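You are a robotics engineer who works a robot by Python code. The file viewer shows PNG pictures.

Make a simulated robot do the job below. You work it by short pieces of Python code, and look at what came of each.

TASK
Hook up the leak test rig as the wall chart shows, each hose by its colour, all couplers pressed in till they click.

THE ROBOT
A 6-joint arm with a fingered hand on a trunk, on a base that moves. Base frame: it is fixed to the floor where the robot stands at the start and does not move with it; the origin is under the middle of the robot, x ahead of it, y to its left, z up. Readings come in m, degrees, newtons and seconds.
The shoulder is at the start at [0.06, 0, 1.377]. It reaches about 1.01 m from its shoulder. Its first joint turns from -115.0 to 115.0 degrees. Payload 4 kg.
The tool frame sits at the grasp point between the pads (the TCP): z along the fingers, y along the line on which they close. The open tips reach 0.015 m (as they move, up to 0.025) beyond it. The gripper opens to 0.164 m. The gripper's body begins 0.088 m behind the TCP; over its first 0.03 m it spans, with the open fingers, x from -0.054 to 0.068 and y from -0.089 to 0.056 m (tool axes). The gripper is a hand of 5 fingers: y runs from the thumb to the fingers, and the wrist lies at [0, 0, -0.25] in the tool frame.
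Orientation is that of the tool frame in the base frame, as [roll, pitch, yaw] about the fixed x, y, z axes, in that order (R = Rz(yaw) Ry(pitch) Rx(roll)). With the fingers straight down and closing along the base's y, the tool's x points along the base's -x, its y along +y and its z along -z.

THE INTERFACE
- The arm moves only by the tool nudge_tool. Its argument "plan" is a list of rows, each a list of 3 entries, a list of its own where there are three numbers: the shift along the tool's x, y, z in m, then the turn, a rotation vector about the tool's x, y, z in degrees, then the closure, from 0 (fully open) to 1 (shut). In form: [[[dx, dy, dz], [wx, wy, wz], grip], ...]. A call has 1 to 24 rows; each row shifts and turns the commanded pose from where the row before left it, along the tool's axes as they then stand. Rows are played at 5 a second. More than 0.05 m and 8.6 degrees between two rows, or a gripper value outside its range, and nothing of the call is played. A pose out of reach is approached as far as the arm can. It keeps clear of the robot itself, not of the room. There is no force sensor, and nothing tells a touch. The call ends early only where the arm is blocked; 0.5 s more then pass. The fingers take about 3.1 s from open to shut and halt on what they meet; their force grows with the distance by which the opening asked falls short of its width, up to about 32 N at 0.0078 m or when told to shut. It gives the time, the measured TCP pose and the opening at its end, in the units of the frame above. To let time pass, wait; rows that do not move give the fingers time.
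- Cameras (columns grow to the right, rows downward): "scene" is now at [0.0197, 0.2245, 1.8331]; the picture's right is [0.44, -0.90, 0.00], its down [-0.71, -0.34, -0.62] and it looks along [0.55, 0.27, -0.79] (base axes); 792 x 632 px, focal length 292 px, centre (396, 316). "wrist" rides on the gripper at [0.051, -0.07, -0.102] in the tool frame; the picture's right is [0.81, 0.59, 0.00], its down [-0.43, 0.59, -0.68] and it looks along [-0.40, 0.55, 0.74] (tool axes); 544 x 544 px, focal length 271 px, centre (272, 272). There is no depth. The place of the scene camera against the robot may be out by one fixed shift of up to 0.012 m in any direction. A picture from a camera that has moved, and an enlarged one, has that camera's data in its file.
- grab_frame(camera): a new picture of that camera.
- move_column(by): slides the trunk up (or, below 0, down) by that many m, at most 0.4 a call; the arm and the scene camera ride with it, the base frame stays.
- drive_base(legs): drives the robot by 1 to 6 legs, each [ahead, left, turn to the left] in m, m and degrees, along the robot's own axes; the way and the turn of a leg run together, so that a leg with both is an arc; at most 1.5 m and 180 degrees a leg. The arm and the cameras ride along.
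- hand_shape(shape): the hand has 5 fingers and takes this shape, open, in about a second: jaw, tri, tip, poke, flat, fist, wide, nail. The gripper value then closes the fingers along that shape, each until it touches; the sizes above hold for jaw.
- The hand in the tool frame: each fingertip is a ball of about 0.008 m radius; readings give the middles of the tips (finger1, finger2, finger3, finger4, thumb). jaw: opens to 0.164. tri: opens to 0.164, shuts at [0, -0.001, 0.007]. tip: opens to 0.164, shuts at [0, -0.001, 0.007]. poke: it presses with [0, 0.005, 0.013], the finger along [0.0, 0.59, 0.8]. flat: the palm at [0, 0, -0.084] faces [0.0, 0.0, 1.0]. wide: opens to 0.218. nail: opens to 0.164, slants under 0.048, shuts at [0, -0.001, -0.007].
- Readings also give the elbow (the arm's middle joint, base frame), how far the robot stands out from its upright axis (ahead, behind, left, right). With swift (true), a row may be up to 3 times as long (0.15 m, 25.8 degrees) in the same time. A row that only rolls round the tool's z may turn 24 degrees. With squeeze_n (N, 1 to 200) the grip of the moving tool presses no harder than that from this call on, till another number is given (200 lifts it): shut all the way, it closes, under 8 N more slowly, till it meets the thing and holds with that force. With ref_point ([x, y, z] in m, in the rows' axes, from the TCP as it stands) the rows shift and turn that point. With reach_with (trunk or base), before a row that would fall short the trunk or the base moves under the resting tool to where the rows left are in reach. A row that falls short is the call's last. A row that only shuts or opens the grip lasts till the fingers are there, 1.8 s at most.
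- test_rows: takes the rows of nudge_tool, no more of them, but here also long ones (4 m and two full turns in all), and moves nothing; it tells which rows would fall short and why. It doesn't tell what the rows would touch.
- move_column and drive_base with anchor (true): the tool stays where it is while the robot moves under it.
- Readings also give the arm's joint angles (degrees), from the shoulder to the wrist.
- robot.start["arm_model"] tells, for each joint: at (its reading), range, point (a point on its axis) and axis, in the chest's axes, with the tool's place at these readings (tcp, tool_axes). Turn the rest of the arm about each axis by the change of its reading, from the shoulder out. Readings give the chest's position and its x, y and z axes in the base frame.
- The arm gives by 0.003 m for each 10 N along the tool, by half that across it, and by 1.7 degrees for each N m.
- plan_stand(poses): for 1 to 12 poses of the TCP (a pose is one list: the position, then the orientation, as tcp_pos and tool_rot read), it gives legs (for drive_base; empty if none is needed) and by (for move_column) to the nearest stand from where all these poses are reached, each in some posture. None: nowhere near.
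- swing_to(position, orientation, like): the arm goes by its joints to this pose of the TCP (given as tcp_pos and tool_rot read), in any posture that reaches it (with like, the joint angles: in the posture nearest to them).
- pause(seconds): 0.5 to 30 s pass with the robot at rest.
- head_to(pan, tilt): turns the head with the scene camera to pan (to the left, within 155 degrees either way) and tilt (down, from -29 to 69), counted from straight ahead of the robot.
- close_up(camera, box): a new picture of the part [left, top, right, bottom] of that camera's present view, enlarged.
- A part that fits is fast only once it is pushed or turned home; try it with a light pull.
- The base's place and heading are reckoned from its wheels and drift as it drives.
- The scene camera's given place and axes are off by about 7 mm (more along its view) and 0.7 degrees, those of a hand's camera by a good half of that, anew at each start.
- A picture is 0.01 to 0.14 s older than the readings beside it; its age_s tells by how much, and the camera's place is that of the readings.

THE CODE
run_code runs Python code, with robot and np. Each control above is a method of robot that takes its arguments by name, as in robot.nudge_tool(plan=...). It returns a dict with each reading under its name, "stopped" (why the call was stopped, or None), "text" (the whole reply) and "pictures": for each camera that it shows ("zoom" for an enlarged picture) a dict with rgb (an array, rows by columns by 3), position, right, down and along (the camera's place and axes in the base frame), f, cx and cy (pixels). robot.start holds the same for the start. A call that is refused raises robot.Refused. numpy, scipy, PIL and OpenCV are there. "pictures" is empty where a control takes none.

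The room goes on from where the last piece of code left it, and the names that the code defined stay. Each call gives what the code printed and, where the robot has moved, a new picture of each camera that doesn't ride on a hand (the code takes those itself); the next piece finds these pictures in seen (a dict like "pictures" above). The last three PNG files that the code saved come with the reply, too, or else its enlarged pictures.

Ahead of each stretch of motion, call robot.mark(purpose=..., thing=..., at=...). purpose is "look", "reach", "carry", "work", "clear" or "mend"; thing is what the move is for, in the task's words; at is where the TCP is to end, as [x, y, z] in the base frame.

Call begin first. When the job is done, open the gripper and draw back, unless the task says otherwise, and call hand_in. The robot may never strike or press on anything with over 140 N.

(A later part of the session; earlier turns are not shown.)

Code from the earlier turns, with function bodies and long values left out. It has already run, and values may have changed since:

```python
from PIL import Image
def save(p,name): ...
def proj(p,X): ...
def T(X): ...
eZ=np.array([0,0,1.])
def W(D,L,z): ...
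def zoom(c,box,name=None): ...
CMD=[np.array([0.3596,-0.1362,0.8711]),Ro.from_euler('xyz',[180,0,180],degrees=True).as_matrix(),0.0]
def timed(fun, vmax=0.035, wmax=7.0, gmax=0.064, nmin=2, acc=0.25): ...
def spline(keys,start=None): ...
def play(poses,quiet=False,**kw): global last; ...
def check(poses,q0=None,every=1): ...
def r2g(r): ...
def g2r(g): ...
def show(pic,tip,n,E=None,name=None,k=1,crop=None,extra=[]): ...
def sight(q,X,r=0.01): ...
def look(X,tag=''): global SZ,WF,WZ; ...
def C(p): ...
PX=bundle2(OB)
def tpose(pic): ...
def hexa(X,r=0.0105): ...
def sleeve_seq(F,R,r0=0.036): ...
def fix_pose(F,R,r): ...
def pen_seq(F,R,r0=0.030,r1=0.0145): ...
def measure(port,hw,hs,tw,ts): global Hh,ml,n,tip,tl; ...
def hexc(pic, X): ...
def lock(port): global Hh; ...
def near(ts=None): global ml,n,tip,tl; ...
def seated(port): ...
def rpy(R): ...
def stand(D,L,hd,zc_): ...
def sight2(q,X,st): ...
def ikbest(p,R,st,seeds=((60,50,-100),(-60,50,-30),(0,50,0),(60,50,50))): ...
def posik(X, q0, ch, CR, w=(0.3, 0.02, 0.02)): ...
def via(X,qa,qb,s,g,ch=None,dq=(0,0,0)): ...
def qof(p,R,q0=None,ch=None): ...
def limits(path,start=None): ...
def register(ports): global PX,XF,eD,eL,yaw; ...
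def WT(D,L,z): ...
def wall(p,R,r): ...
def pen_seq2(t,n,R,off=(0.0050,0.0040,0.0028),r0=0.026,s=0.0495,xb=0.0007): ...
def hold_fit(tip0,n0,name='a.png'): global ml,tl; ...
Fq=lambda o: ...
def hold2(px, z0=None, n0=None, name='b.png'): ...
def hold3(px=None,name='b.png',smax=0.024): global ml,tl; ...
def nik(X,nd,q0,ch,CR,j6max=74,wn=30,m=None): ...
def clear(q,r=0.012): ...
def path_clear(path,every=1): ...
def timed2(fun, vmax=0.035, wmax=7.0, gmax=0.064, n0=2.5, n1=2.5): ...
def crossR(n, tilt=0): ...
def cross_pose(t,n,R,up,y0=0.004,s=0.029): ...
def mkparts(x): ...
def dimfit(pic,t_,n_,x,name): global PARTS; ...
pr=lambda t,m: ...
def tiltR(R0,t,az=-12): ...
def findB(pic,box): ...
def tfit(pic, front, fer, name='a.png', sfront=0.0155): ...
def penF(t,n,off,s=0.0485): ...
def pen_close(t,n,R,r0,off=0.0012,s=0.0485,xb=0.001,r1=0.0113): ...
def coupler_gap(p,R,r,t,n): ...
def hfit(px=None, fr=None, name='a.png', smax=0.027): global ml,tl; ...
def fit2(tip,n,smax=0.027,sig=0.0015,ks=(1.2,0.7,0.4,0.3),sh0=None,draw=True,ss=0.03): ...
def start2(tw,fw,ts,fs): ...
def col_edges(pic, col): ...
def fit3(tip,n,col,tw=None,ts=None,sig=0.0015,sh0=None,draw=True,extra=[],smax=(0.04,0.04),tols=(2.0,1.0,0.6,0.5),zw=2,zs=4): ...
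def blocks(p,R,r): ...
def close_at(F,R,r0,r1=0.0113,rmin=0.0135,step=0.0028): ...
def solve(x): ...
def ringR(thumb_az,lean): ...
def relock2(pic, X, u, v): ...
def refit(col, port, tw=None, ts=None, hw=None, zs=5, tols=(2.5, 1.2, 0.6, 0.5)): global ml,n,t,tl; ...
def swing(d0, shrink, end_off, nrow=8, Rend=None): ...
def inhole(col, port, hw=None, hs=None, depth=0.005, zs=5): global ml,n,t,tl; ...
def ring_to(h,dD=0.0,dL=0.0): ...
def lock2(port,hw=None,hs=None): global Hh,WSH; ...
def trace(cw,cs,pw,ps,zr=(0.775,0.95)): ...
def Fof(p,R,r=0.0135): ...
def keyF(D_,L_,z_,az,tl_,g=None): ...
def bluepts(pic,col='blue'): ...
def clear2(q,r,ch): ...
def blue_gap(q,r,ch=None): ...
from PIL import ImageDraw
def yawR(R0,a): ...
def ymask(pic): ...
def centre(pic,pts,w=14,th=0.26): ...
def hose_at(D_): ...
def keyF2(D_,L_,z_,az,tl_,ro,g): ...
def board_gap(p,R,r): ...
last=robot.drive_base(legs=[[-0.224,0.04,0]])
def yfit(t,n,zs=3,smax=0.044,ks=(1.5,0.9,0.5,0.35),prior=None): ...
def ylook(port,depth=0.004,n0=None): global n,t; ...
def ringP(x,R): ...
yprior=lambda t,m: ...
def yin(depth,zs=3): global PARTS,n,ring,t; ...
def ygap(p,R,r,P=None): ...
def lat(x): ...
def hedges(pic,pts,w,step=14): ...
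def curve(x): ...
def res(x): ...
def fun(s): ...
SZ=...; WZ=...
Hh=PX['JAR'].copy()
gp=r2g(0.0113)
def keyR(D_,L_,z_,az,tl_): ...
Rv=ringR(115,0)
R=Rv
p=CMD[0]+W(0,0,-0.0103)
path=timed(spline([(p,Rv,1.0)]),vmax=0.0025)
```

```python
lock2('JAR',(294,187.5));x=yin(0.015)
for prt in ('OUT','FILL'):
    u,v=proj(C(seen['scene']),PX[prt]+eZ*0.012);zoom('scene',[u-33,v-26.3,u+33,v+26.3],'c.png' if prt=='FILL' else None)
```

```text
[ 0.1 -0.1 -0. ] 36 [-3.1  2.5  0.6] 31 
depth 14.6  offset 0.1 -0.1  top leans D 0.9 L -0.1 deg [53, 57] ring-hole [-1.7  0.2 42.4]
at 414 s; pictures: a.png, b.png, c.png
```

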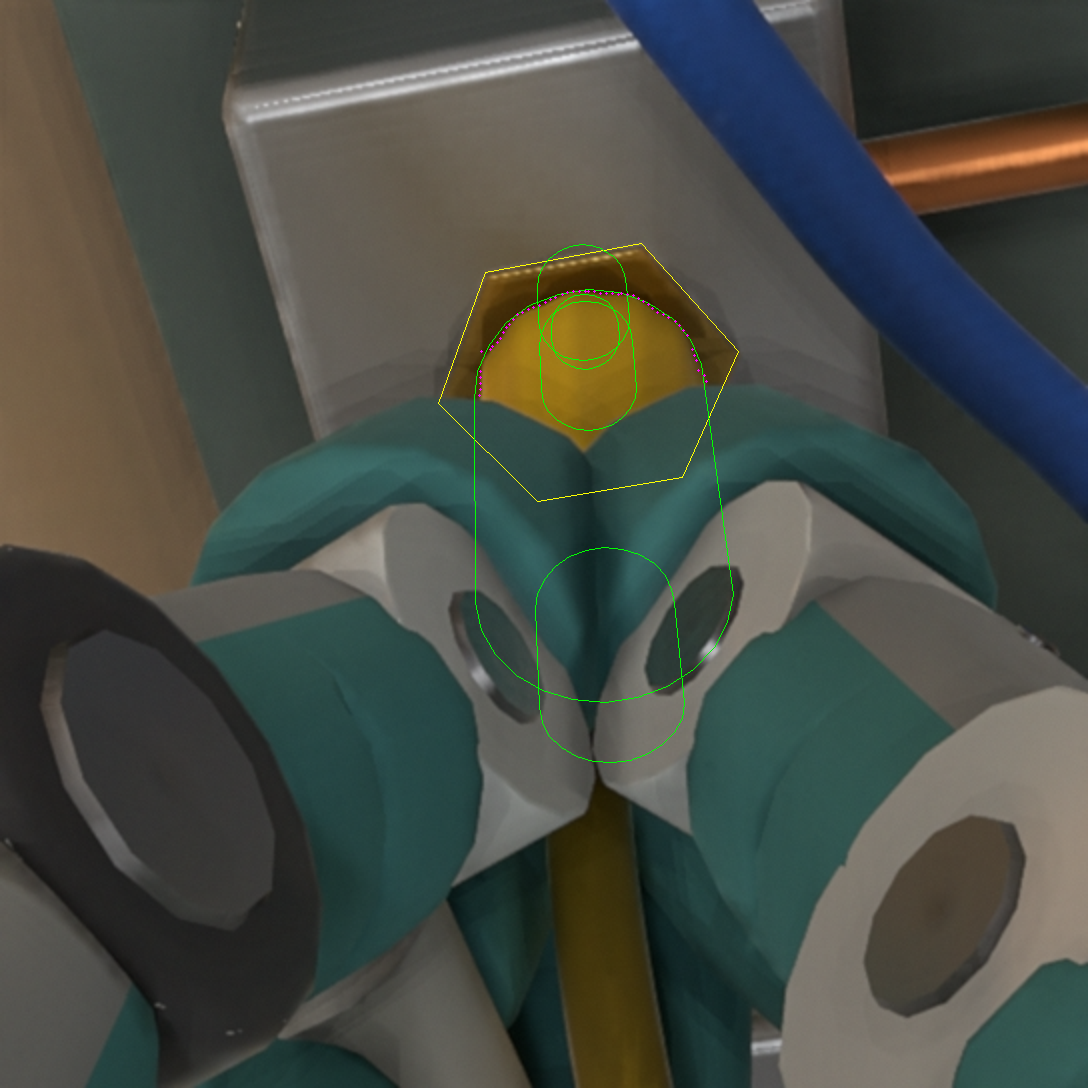

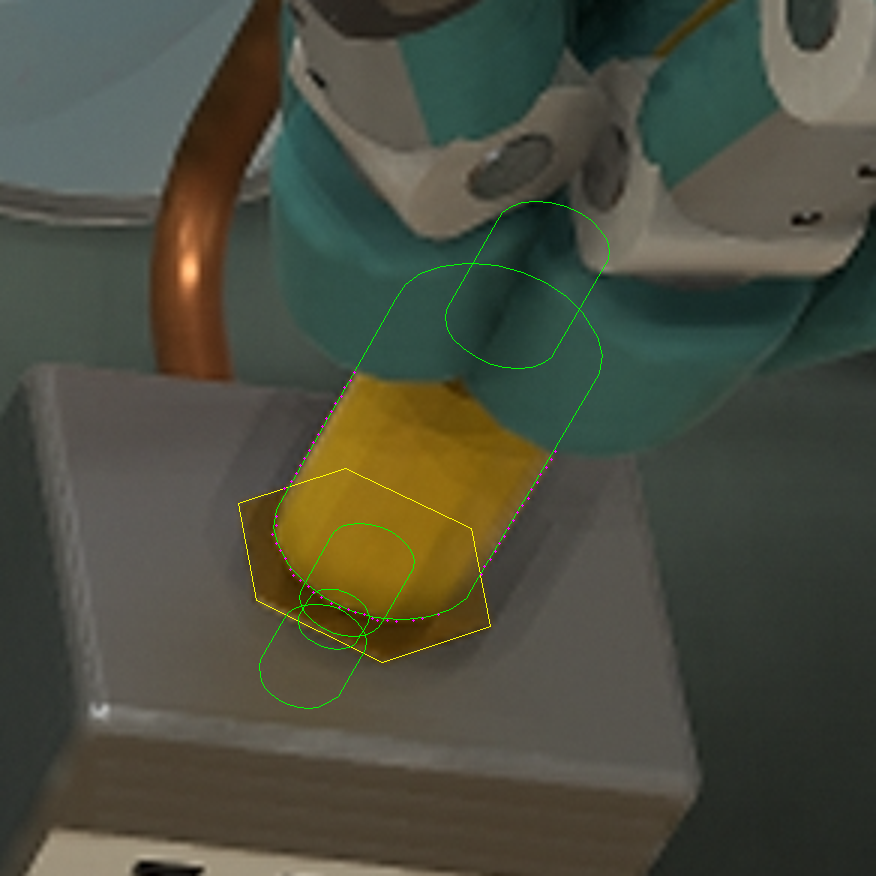

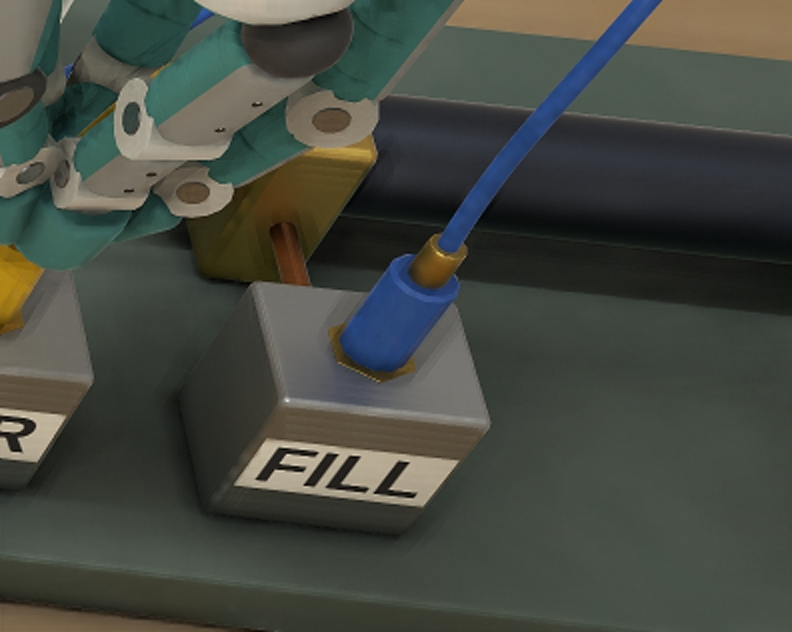

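```python
p=CMD[0]+W(0,0,-0.003)
path=timed(spline([(p,Rv,1.0)]),vmax=0.002)
if limits(path):
    play(path)
    look(Hh+eZ*0.016);save(WZ,'c.png')
    c=C(WZ);hw=proj(c,Hh+W(0.0031,-0.0025,-0.0006));print(hw)
    lock2('JAR',(294,187.5));x=yin(0.015)
```

```text
rows 5 0.001 0.0
t 415.3 tcp [ 0.7104 -0.0172  0.8906] err mm [3.6 0.5 2.3] deg [0.1  0.3  0.06] gap 0.0003 q [-7.1, 43.5, 0.0, 69.0, 0.3, 67.3, 55.9] chest [-0.0302, 0.0973, 1.0307]
 tips r [ 8.5 10.7 10.4  8.1  7.8] z [10.8  6.9  6.9 10.1  9.5] az [  -3.   58.  123. -175.  -90.]
[296.07664732 217.15205651]
[ 0.1 -0.1 -0.1] 36 [-2.6  2.2  0.6] 27 
depth 16.2  offset -0.1 0.0  top leans D -9.2 L 5.2 deg [35, 39] ring-hole [-1.8  0.8 41.8]
at 415 s; pictures: scene, c.png, a.png, b.png
```

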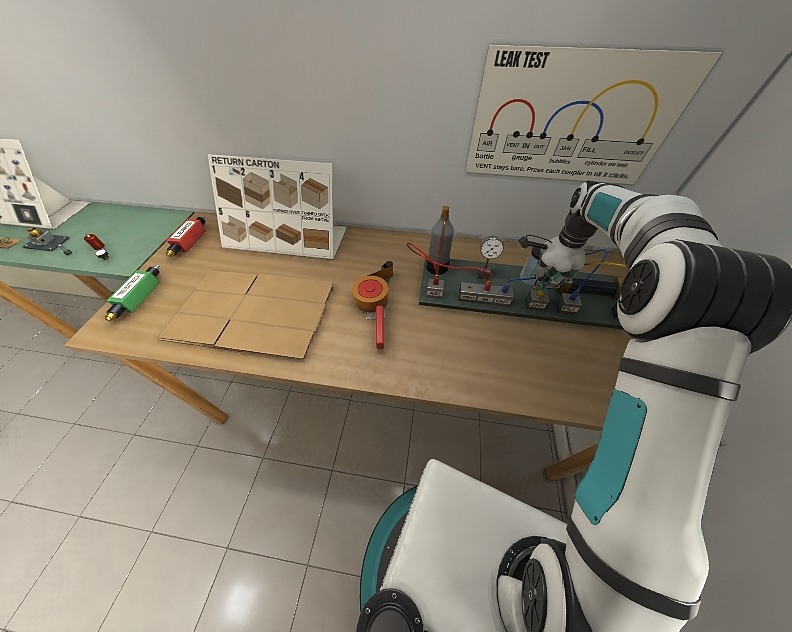

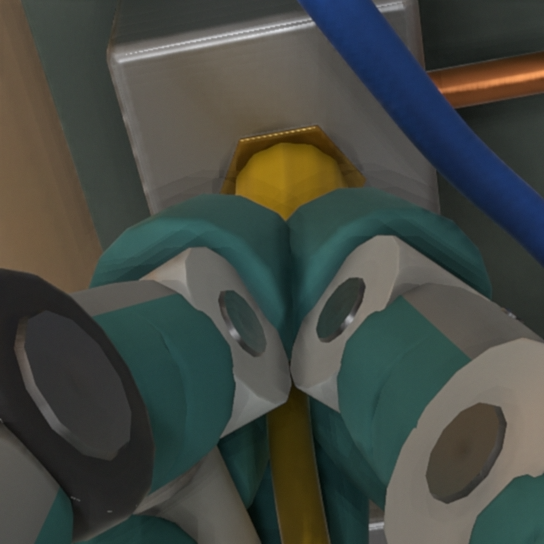

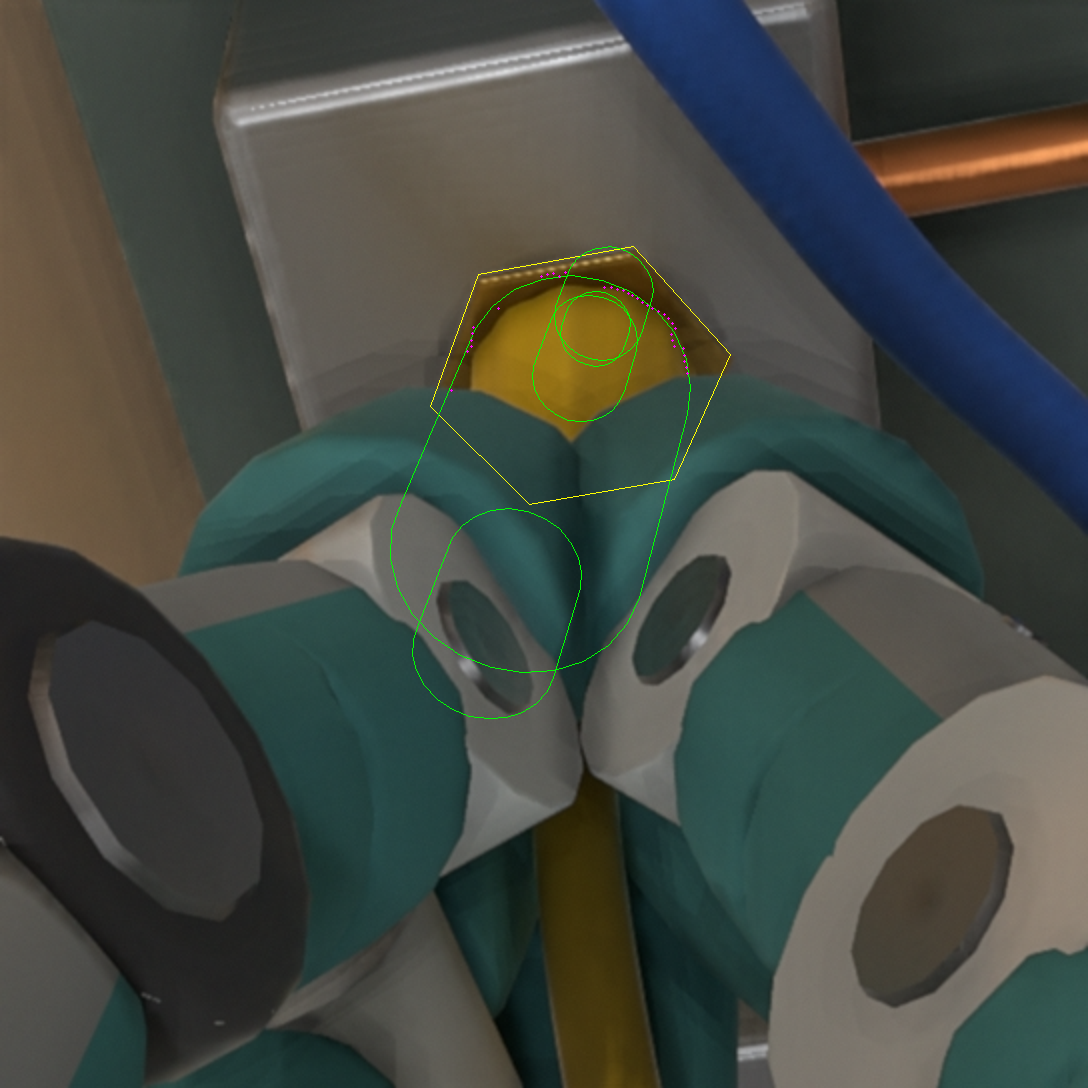

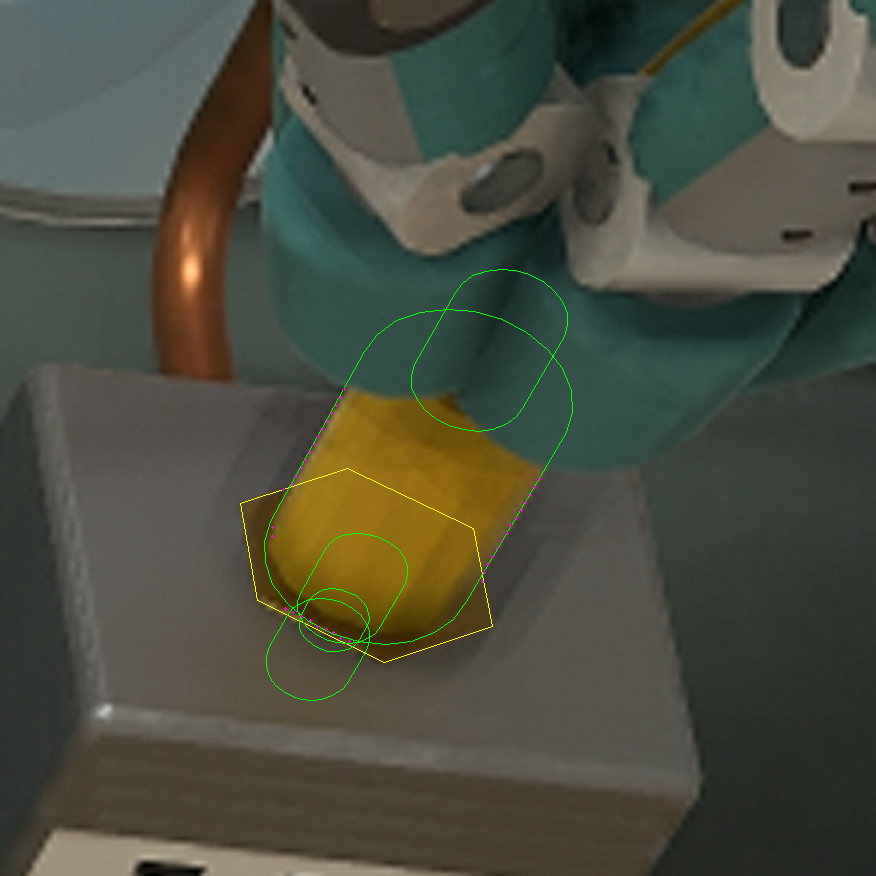

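```python
u,v=proj(C(SZ),Hh+eZ*0.015).astype(int);w=146
A=show(SZ,Hh-eZ*0.016,-eZ,None,None,3,(u-w,v-w,u+w,v+w),extra=[hexa(Hh)]);SZ_press=SZ
p=CMD[0]+W(0,0,0.014)
path=timed(spline([(p,Rv,1.0)]),vmax=0.0035)
if limits(path):
    robot.mark(purpose='work',thing='light pull on the yellow coupler in JAR',at=[float(x) for x in p])
    play(path)
    look(Hh+eZ*0.016);save(WZ,'c.png')
    lock2('JAR',(292,195))
    u,v=proj(C(SZ),Hh+eZ*0.015).astype(int)
    B=show(SZ,Hh-eZ*0.016,-eZ,None,None,3,(u-w,v-w,u+w,v+w),extra=[hexa(Hh)])
    im=Image.new('RGB',(A.width*2,A.height));im.paste(A,(0,0));im.paste(B,(A.width,0));im.save('b.png')
    show(WZ,Hh-eZ*0.016,-eZ,None,'a.png',2,extra=[hexa(Hh)])
    pW,RW=tpose(WZ);print('ring-hole',T(pW+RW@np.mean(last['fingertips'],0)-Hh)*1000)
```

```text
rows 7 0.003 0.0
t 417.1 tcp [ 0.7093 -0.018   0.8962] err mm [ 2.5 -0.2 -6.1] deg [ 0.3  -0.1   0.06] gap 0.0003 q [-7.1, 42.9, 0.0, 69.1, 0.4, 68.0, 55.8] chest [-0.029, 0.0984, 1.0314]
 tips r [ 7.8 10.7 11.4  8.1  7.8] z [11.1  6.9  6.9 10.6  9.5] az [ -3.  58. 121. 176. -90.]
[ 0.  -0.1 -0. ] 37 [-3.1  1.6  0.5] 42 
ring-hole [-1.9  0.  45.8]
at 417 s; pictures: scene, c.png, b.png, a.png
```

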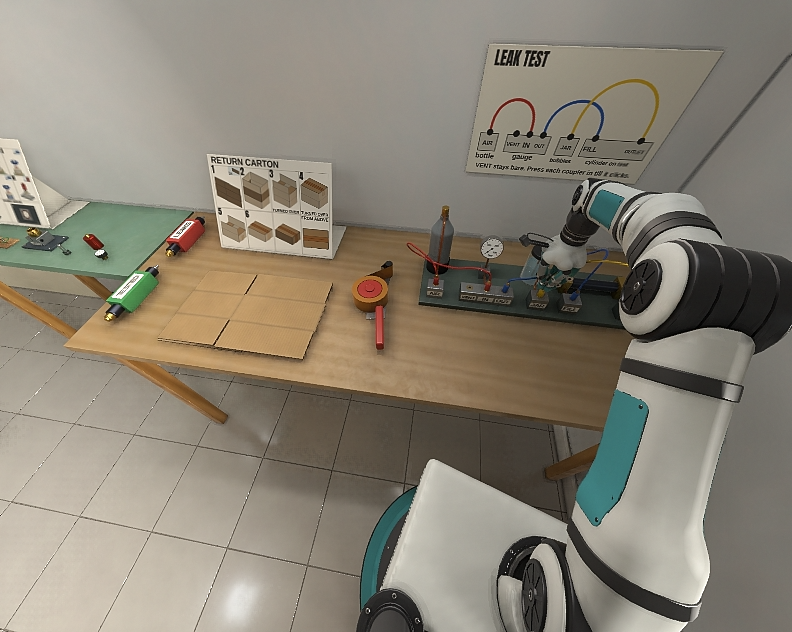

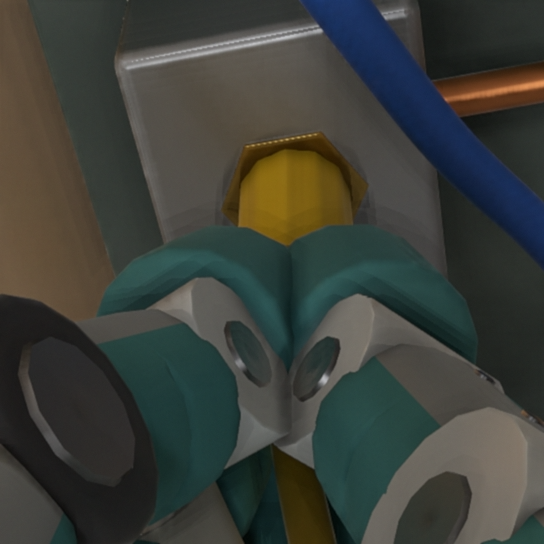

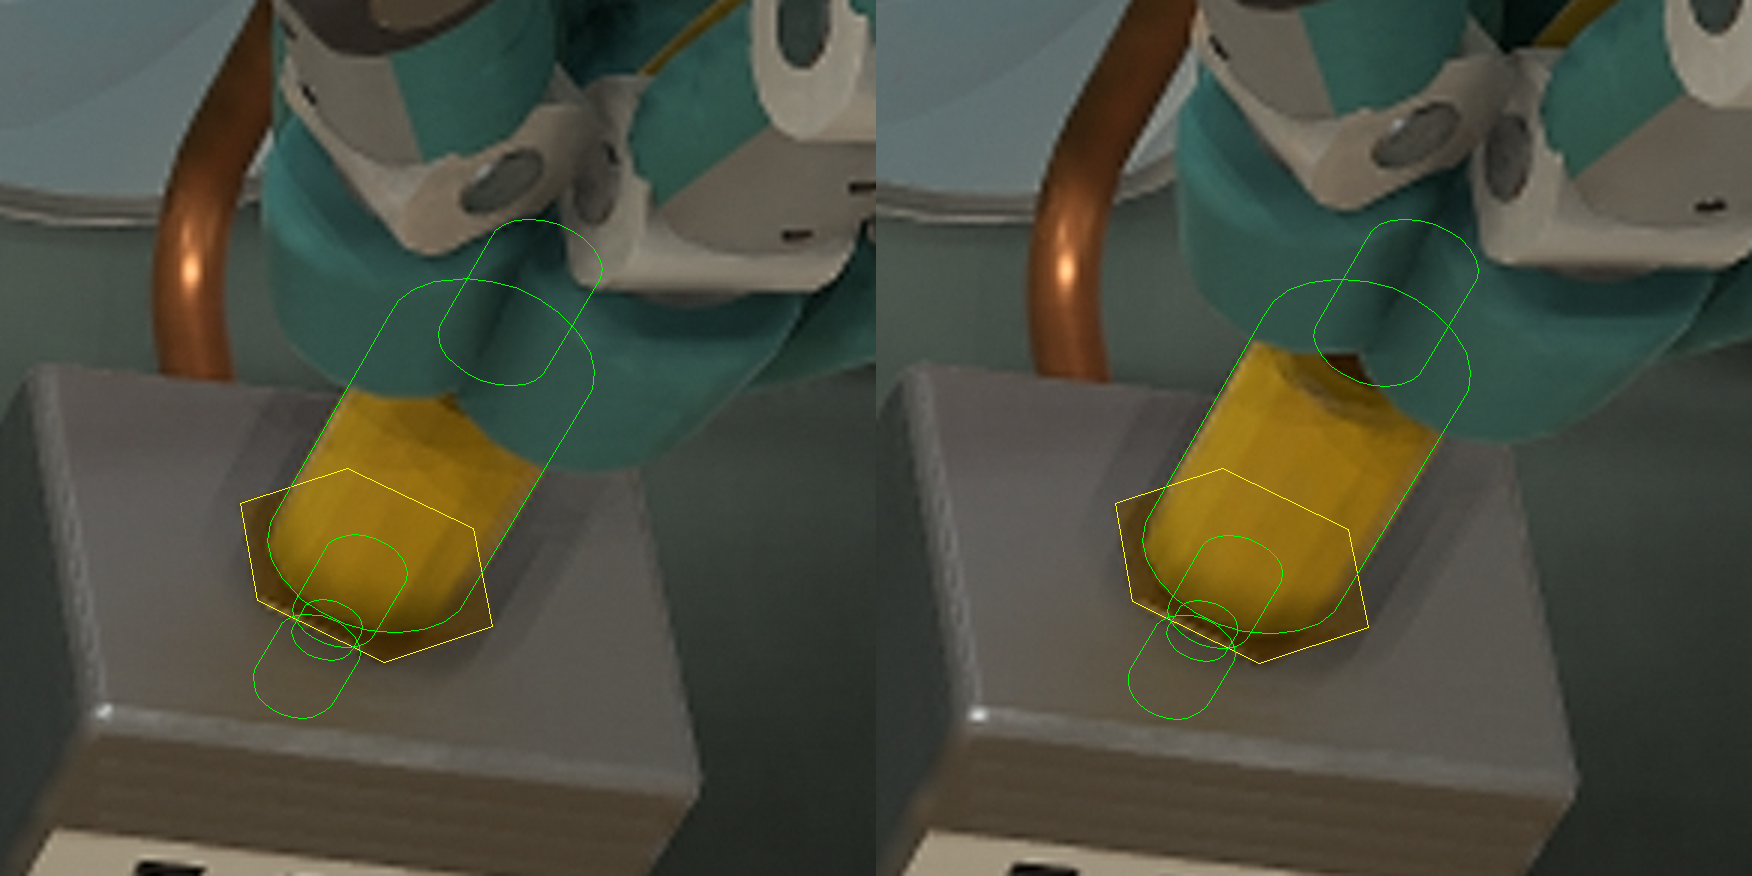

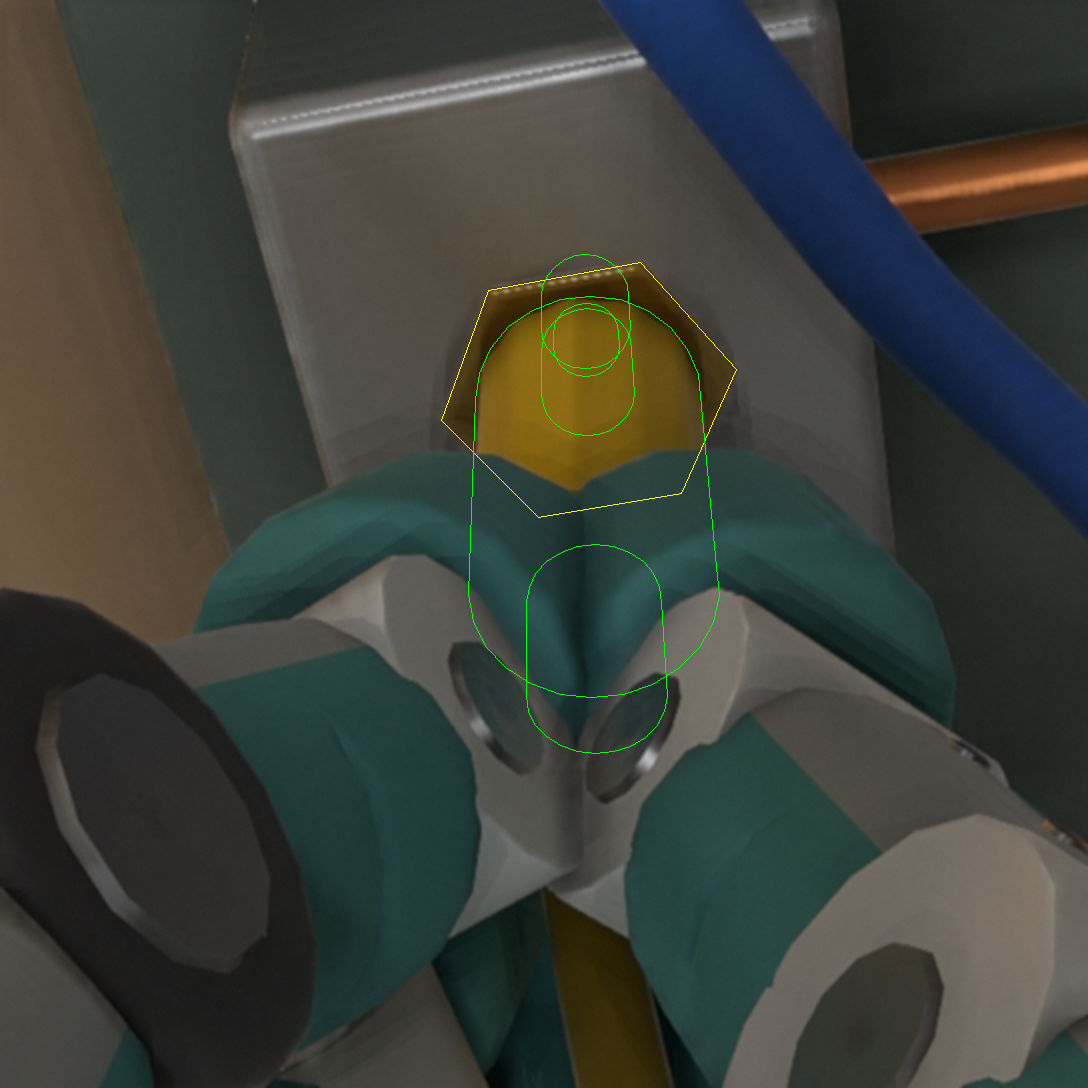

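```python
p0=CMD[0].copy()
ks=[(p0+W(0,0,0.022),Rv,r2g(0.019)),(p0+W(-0.004,0.003,0.07),Rv,r2g(0.028)),(p0+W(-0.035,0.022,0.135),tiltR(Rv,5,0),r2g(0.034)),(p0+W(-0.085,0.025,0.17),tiltR(Rv,9,0),r2g(0.04))]
path=timed(spline(ks,start=(p0,Rv,r2g(0.0165))),vmax=0.018,wmax=4,gmax=0.05)
q=check(path,every=2);path_clear(path)
qq=np.array(last['joint angles']);o=[]
for p,R,g in path: qq=qof(p,R,qq);o.append(blue_gap(qq,g2r(g)))
print(o)
if limits(path):
    robot.mark(purpose='clear',thing='yellow hose at JAR',at=[float(x) for x in ks[-1][0]])
    play([(p0-eZ*0.002,Rv,1.0),(p0-eZ*0.002,Rv,r2g(0.0165))]+path)
    S=robot.grab_frame(camera='scene')['pictures']['scene'];Z2=zoom('scene',[480,200,680,360],'b.png')
    WF=robot.grab_frame(camera='wrist')['pictures']['wrist'];save(WF,'c.png')
```

```text
0 [ 0.7068 -0.0177  0.9057] [-7. 42. 69.  0. 69. 56.] 0.0 0.89
2 [ 0.7067 -0.0176  0.9316] [-7. 41. 67.  0. 72. 56.] 0.0 0.85
4 [ 0.7038 -0.0155  0.9646] [-7. 39. 66.  0. 75. 56.] 0.0 0.77
6 [ 0.6961 -0.0095  0.9961] [-8. 35. 68.  0. 76. 56.] 0.0 0.73
8 [6.8140e-01 2.0000e-04 1.0242e+00] [-8. 30. 72.  1. 74. 57.] 0.0 0.7
10 [0.6604 0.0066 1.0489] [-8. 24. 78.  1. 73. 57.] 0.0 0.66
12 [0.6336 0.0077 1.0668] [-8. 17. 84.  1. 70. 56.] 0.0 0.63
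14 [0.6218 0.0073 1.0723] [-8. 15. 87.  1. 69. 56.] 0.0 0.61
least clearance mm {'bottle': 182, 'gauge': 80, 'jar': 44, 'cyl': 87, 'AIR': 214, 'IN': 93, 'pipe': 24, 'back': 267, 'right': 322}
[8, 15, 27, 41, 56, 71, 85, 98, 110, 123, 135, 148, 159, 166, 168]
rows 15 0.017 1.16
t 421.4 tcp [0.624  0.0083 1.0682] err mm [ 2.2  1.  -4.1] deg [0.23 0.25 0.04] gap 0.0645 q [-7.6, 14.9, 0.0, 87.2, 1.8, 68.9, 56.0] chest [-0.0296, 0.098, 1.031]
 tips r [40.  39.3 40.5 39.4 40.3] z [7.2 6.  5.6 6.8 5.7] az [ -17.   54.  127. -162.  -90.]
at 421 s; pictures: scene, b.png, c.png
```

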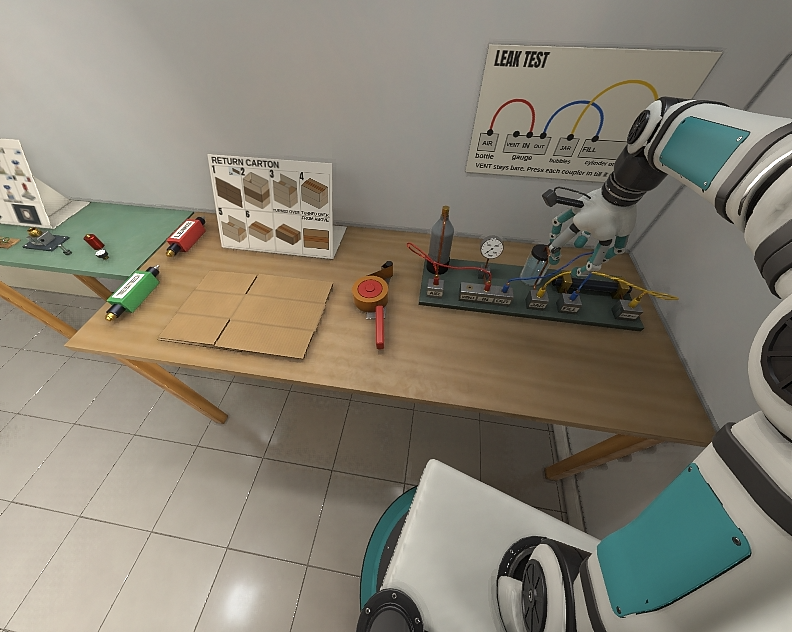

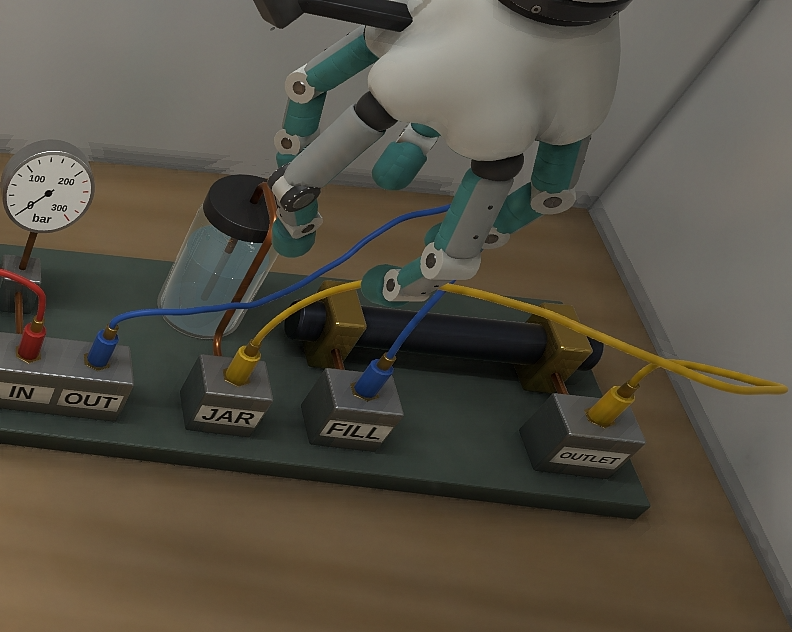

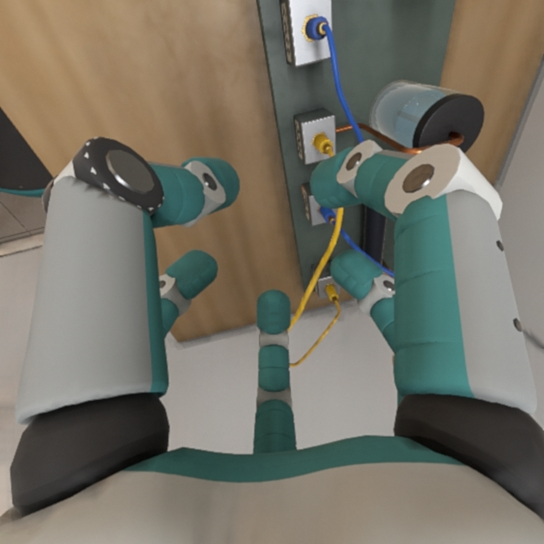

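```python
pe=W(0.52,-0.03,1.14);Re=tiltR(Rv,16,0)
path=timed(spline([(pe,Re,0.0)]),vmax=0.02,wmax=4,gmax=0.062)
q=check(path,every=4);path_clear(path)
print({k:round(sight(q,PX[k]+eZ*0.015,0.09)*1000) for k in PX})
if limits(path):
    robot.mark(purpose='clear',thing='leak test rig',at=[float(x) for x in pe])
    play(path)
    S=robot.grab_frame(camera='scene')['pictures']['scene'];Z2=zoom('scene',[395,130,695,370],'b.png')
    tiles=[]
    for k in ('AIR','VENT','IN','OUT','JAR','FILL','OUTLET'):
        u,v=proj(C(S),PX[k]+eZ*0.008);z=zoom('scene',[u-33,v-26.3,u+33,v+26.3])
        im=Image.fromarray(np.asarray(z['rgb']).astype(np.uint8)).crop((396-110,316-130,396+110,316+130)).resize((440,520),Image.BICUBIC);ImageDraw.Draw(im).text((5,5),k,fill=(255,255,255));tiles.append(im)
    im=Image.new('RGB',(440*4,1040))
    for i,tl in enumerate(tiles): im.paste(tl,(440*(i%4),520*(i//4)))
    im.save('a.png')
    Z4=zoom('scene',[460,30,730,245],'c.png')
```

```text
0 [0.6198 0.0065 1.0736] [-8. 14. 87.  1. 69. 56.] 0.0 0.6
4 [ 0.5853 -0.0061  1.0966] [-5.  7. 93.  2. 68. 54.] 0.0 0.39
8 [ 0.5465 -0.0203  1.1224] [-2. -1. 99.  4. 68. 50.] 0.0 0.16
12 [ 0.52 -0.03  1.14] [  0.  -6. 102.   5.  68.  48.] 0.0 0.0
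least clearance mm {'bottle': 265, 'gauge': 195, 'jar': 199, 'cyl': 262, 'AIR': 290, 'IN': 192, 'pipe': 172, 'back': 353, 'right': 274}
{'AIR': 155, 'BtipR': -7, 'FILL': 19, 'IN': 137, 'JAR': 50, 'OUT': 107, 'OUTLET': 11, 'RbrL': 158, 'RbrR': 93, 'RtipL': 159, 'RtipR': 83, 'VENT': 148, 'YtipR': 29}
rows 13 0.012 0.67
t 424.5 tcp [ 0.5216 -0.03    1.1356] err mm [ 1.6 -0.  -4.4] deg [-0.1   0.23  0.06] gap 0.1221 q [0.2, -5.4, 0.0, 102.4, 4.9, 67.4, 47.3] chest [-0.03, 0.0979, 1.031]
 tips r [71.1 71.9 71.8 70.5 71.5] z [6.8 7.6 6.7 6.7 6.4] az [ -17.   54.  126. -162.  -90.]
at 425 s; pictures: scene, b.png, a.png, c.png
```

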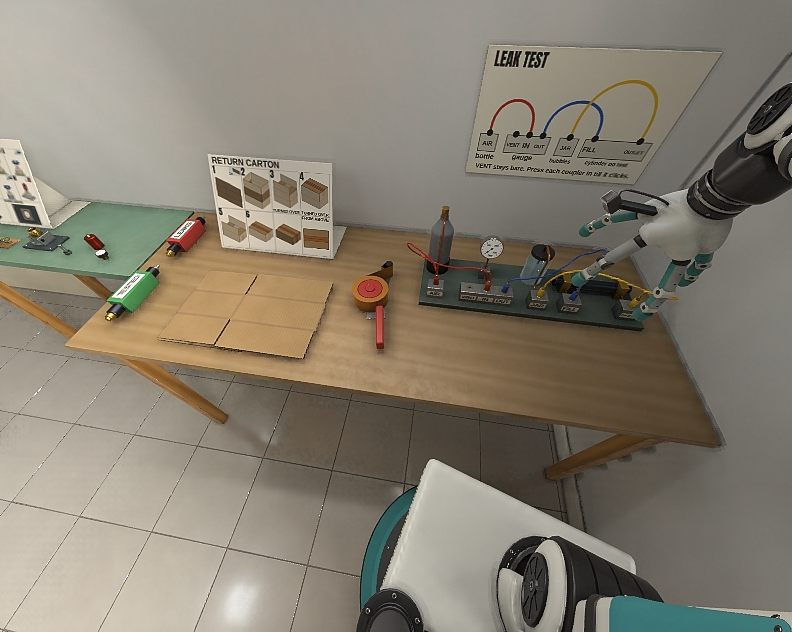

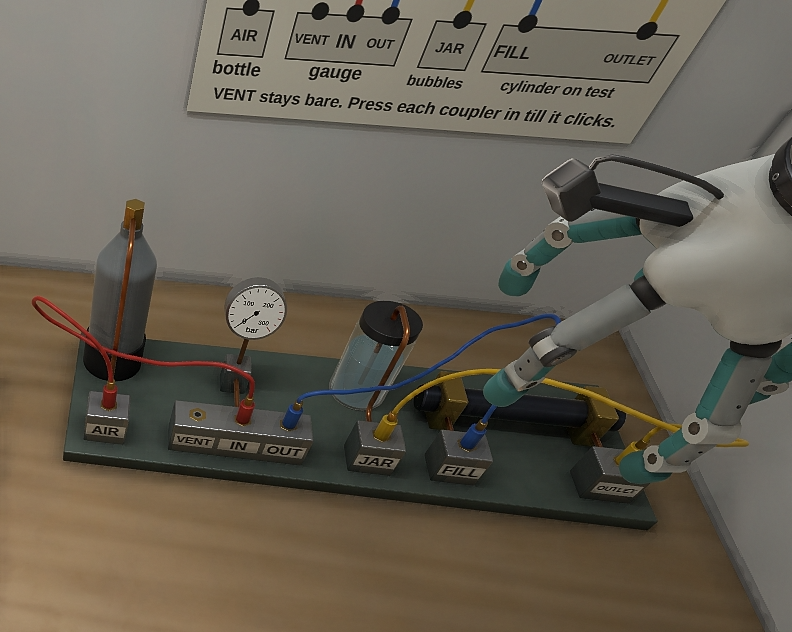

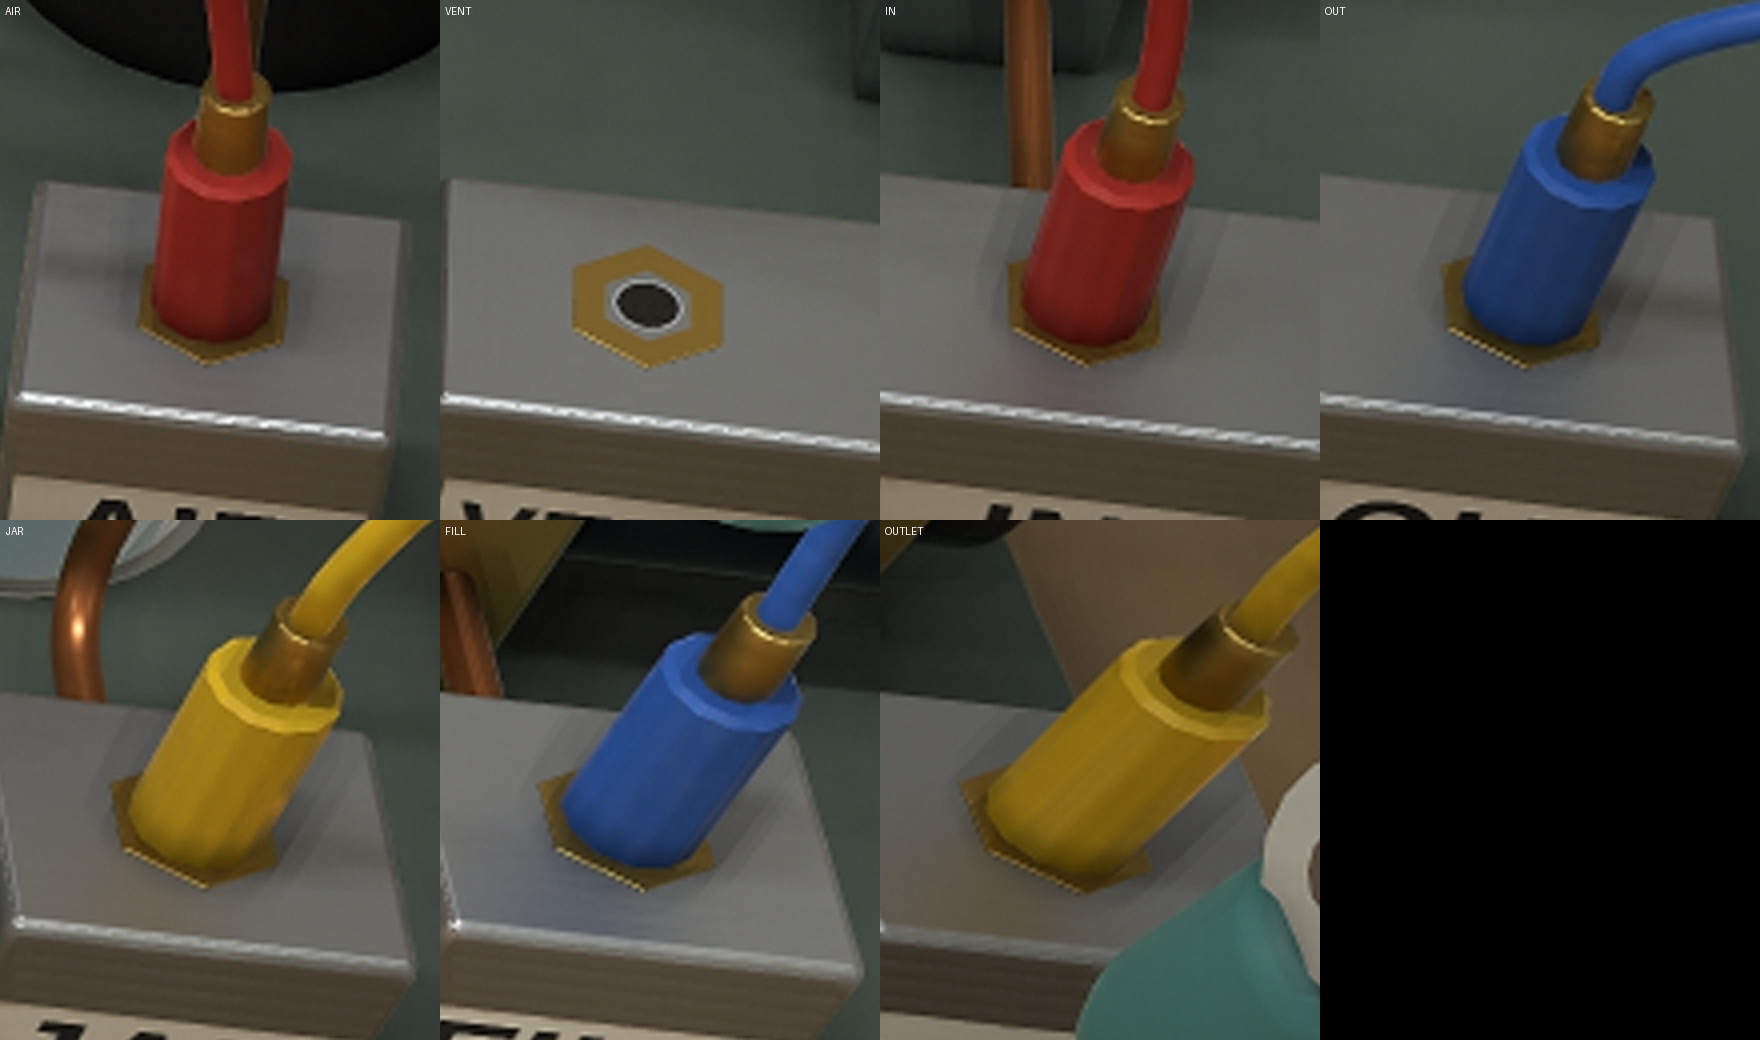

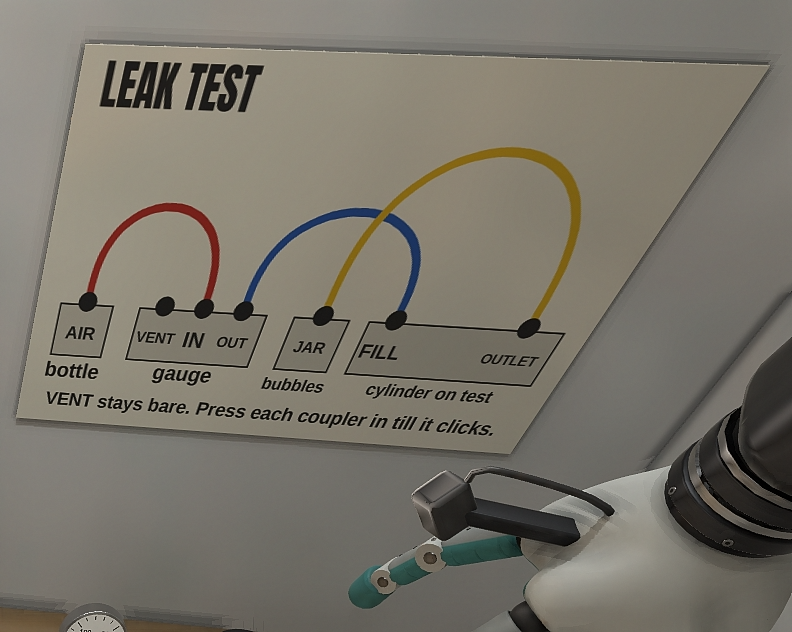

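```python
r=robot.grab_frame(camera='scene');print({k:r[k] for k in r if k in('finger_gap','tcp_pos','time_s')});print(r['text'][:600])
save(r['pictures']['scene'],'a.png');save(robot.start['pictures']['scene'],'b.png')
```

```text
{}
taken
at 425 s; pictures: a.png, b.png
```

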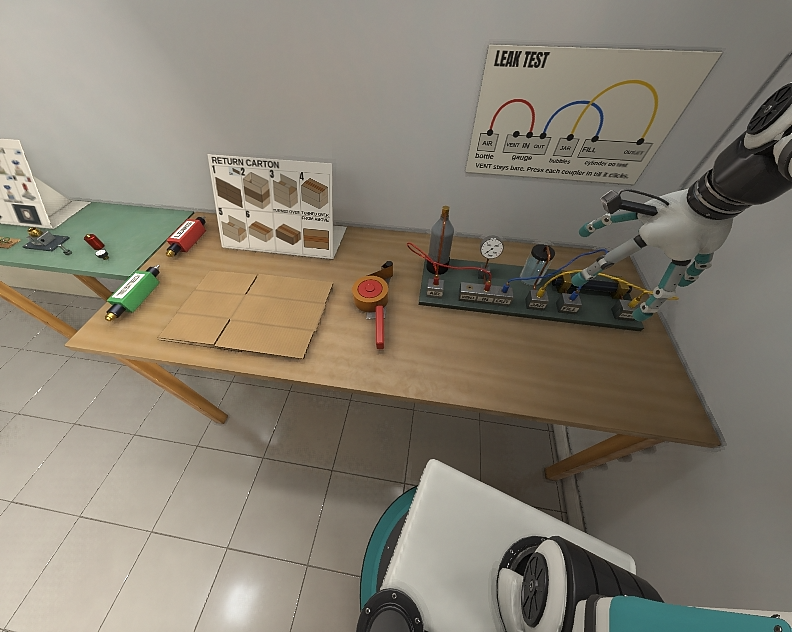

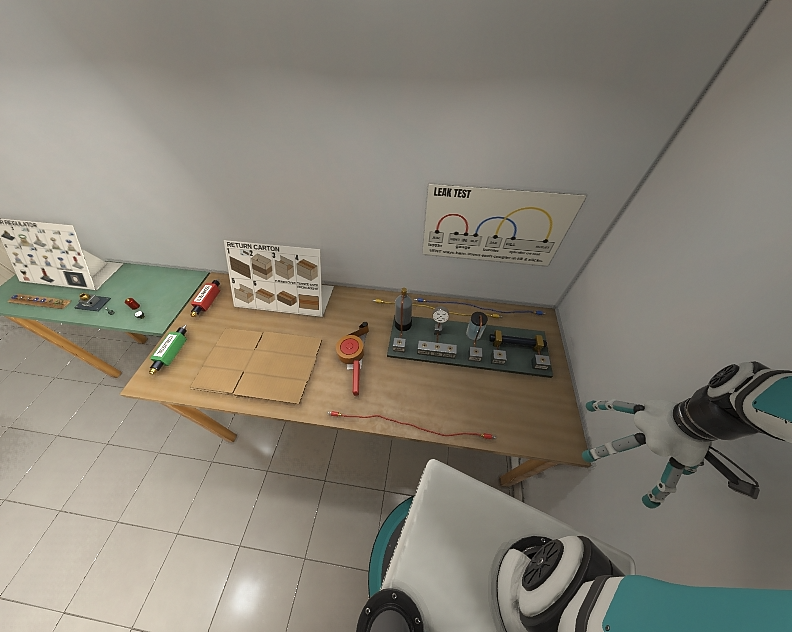

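Request:
hand_in()

```text
Handed in.
```

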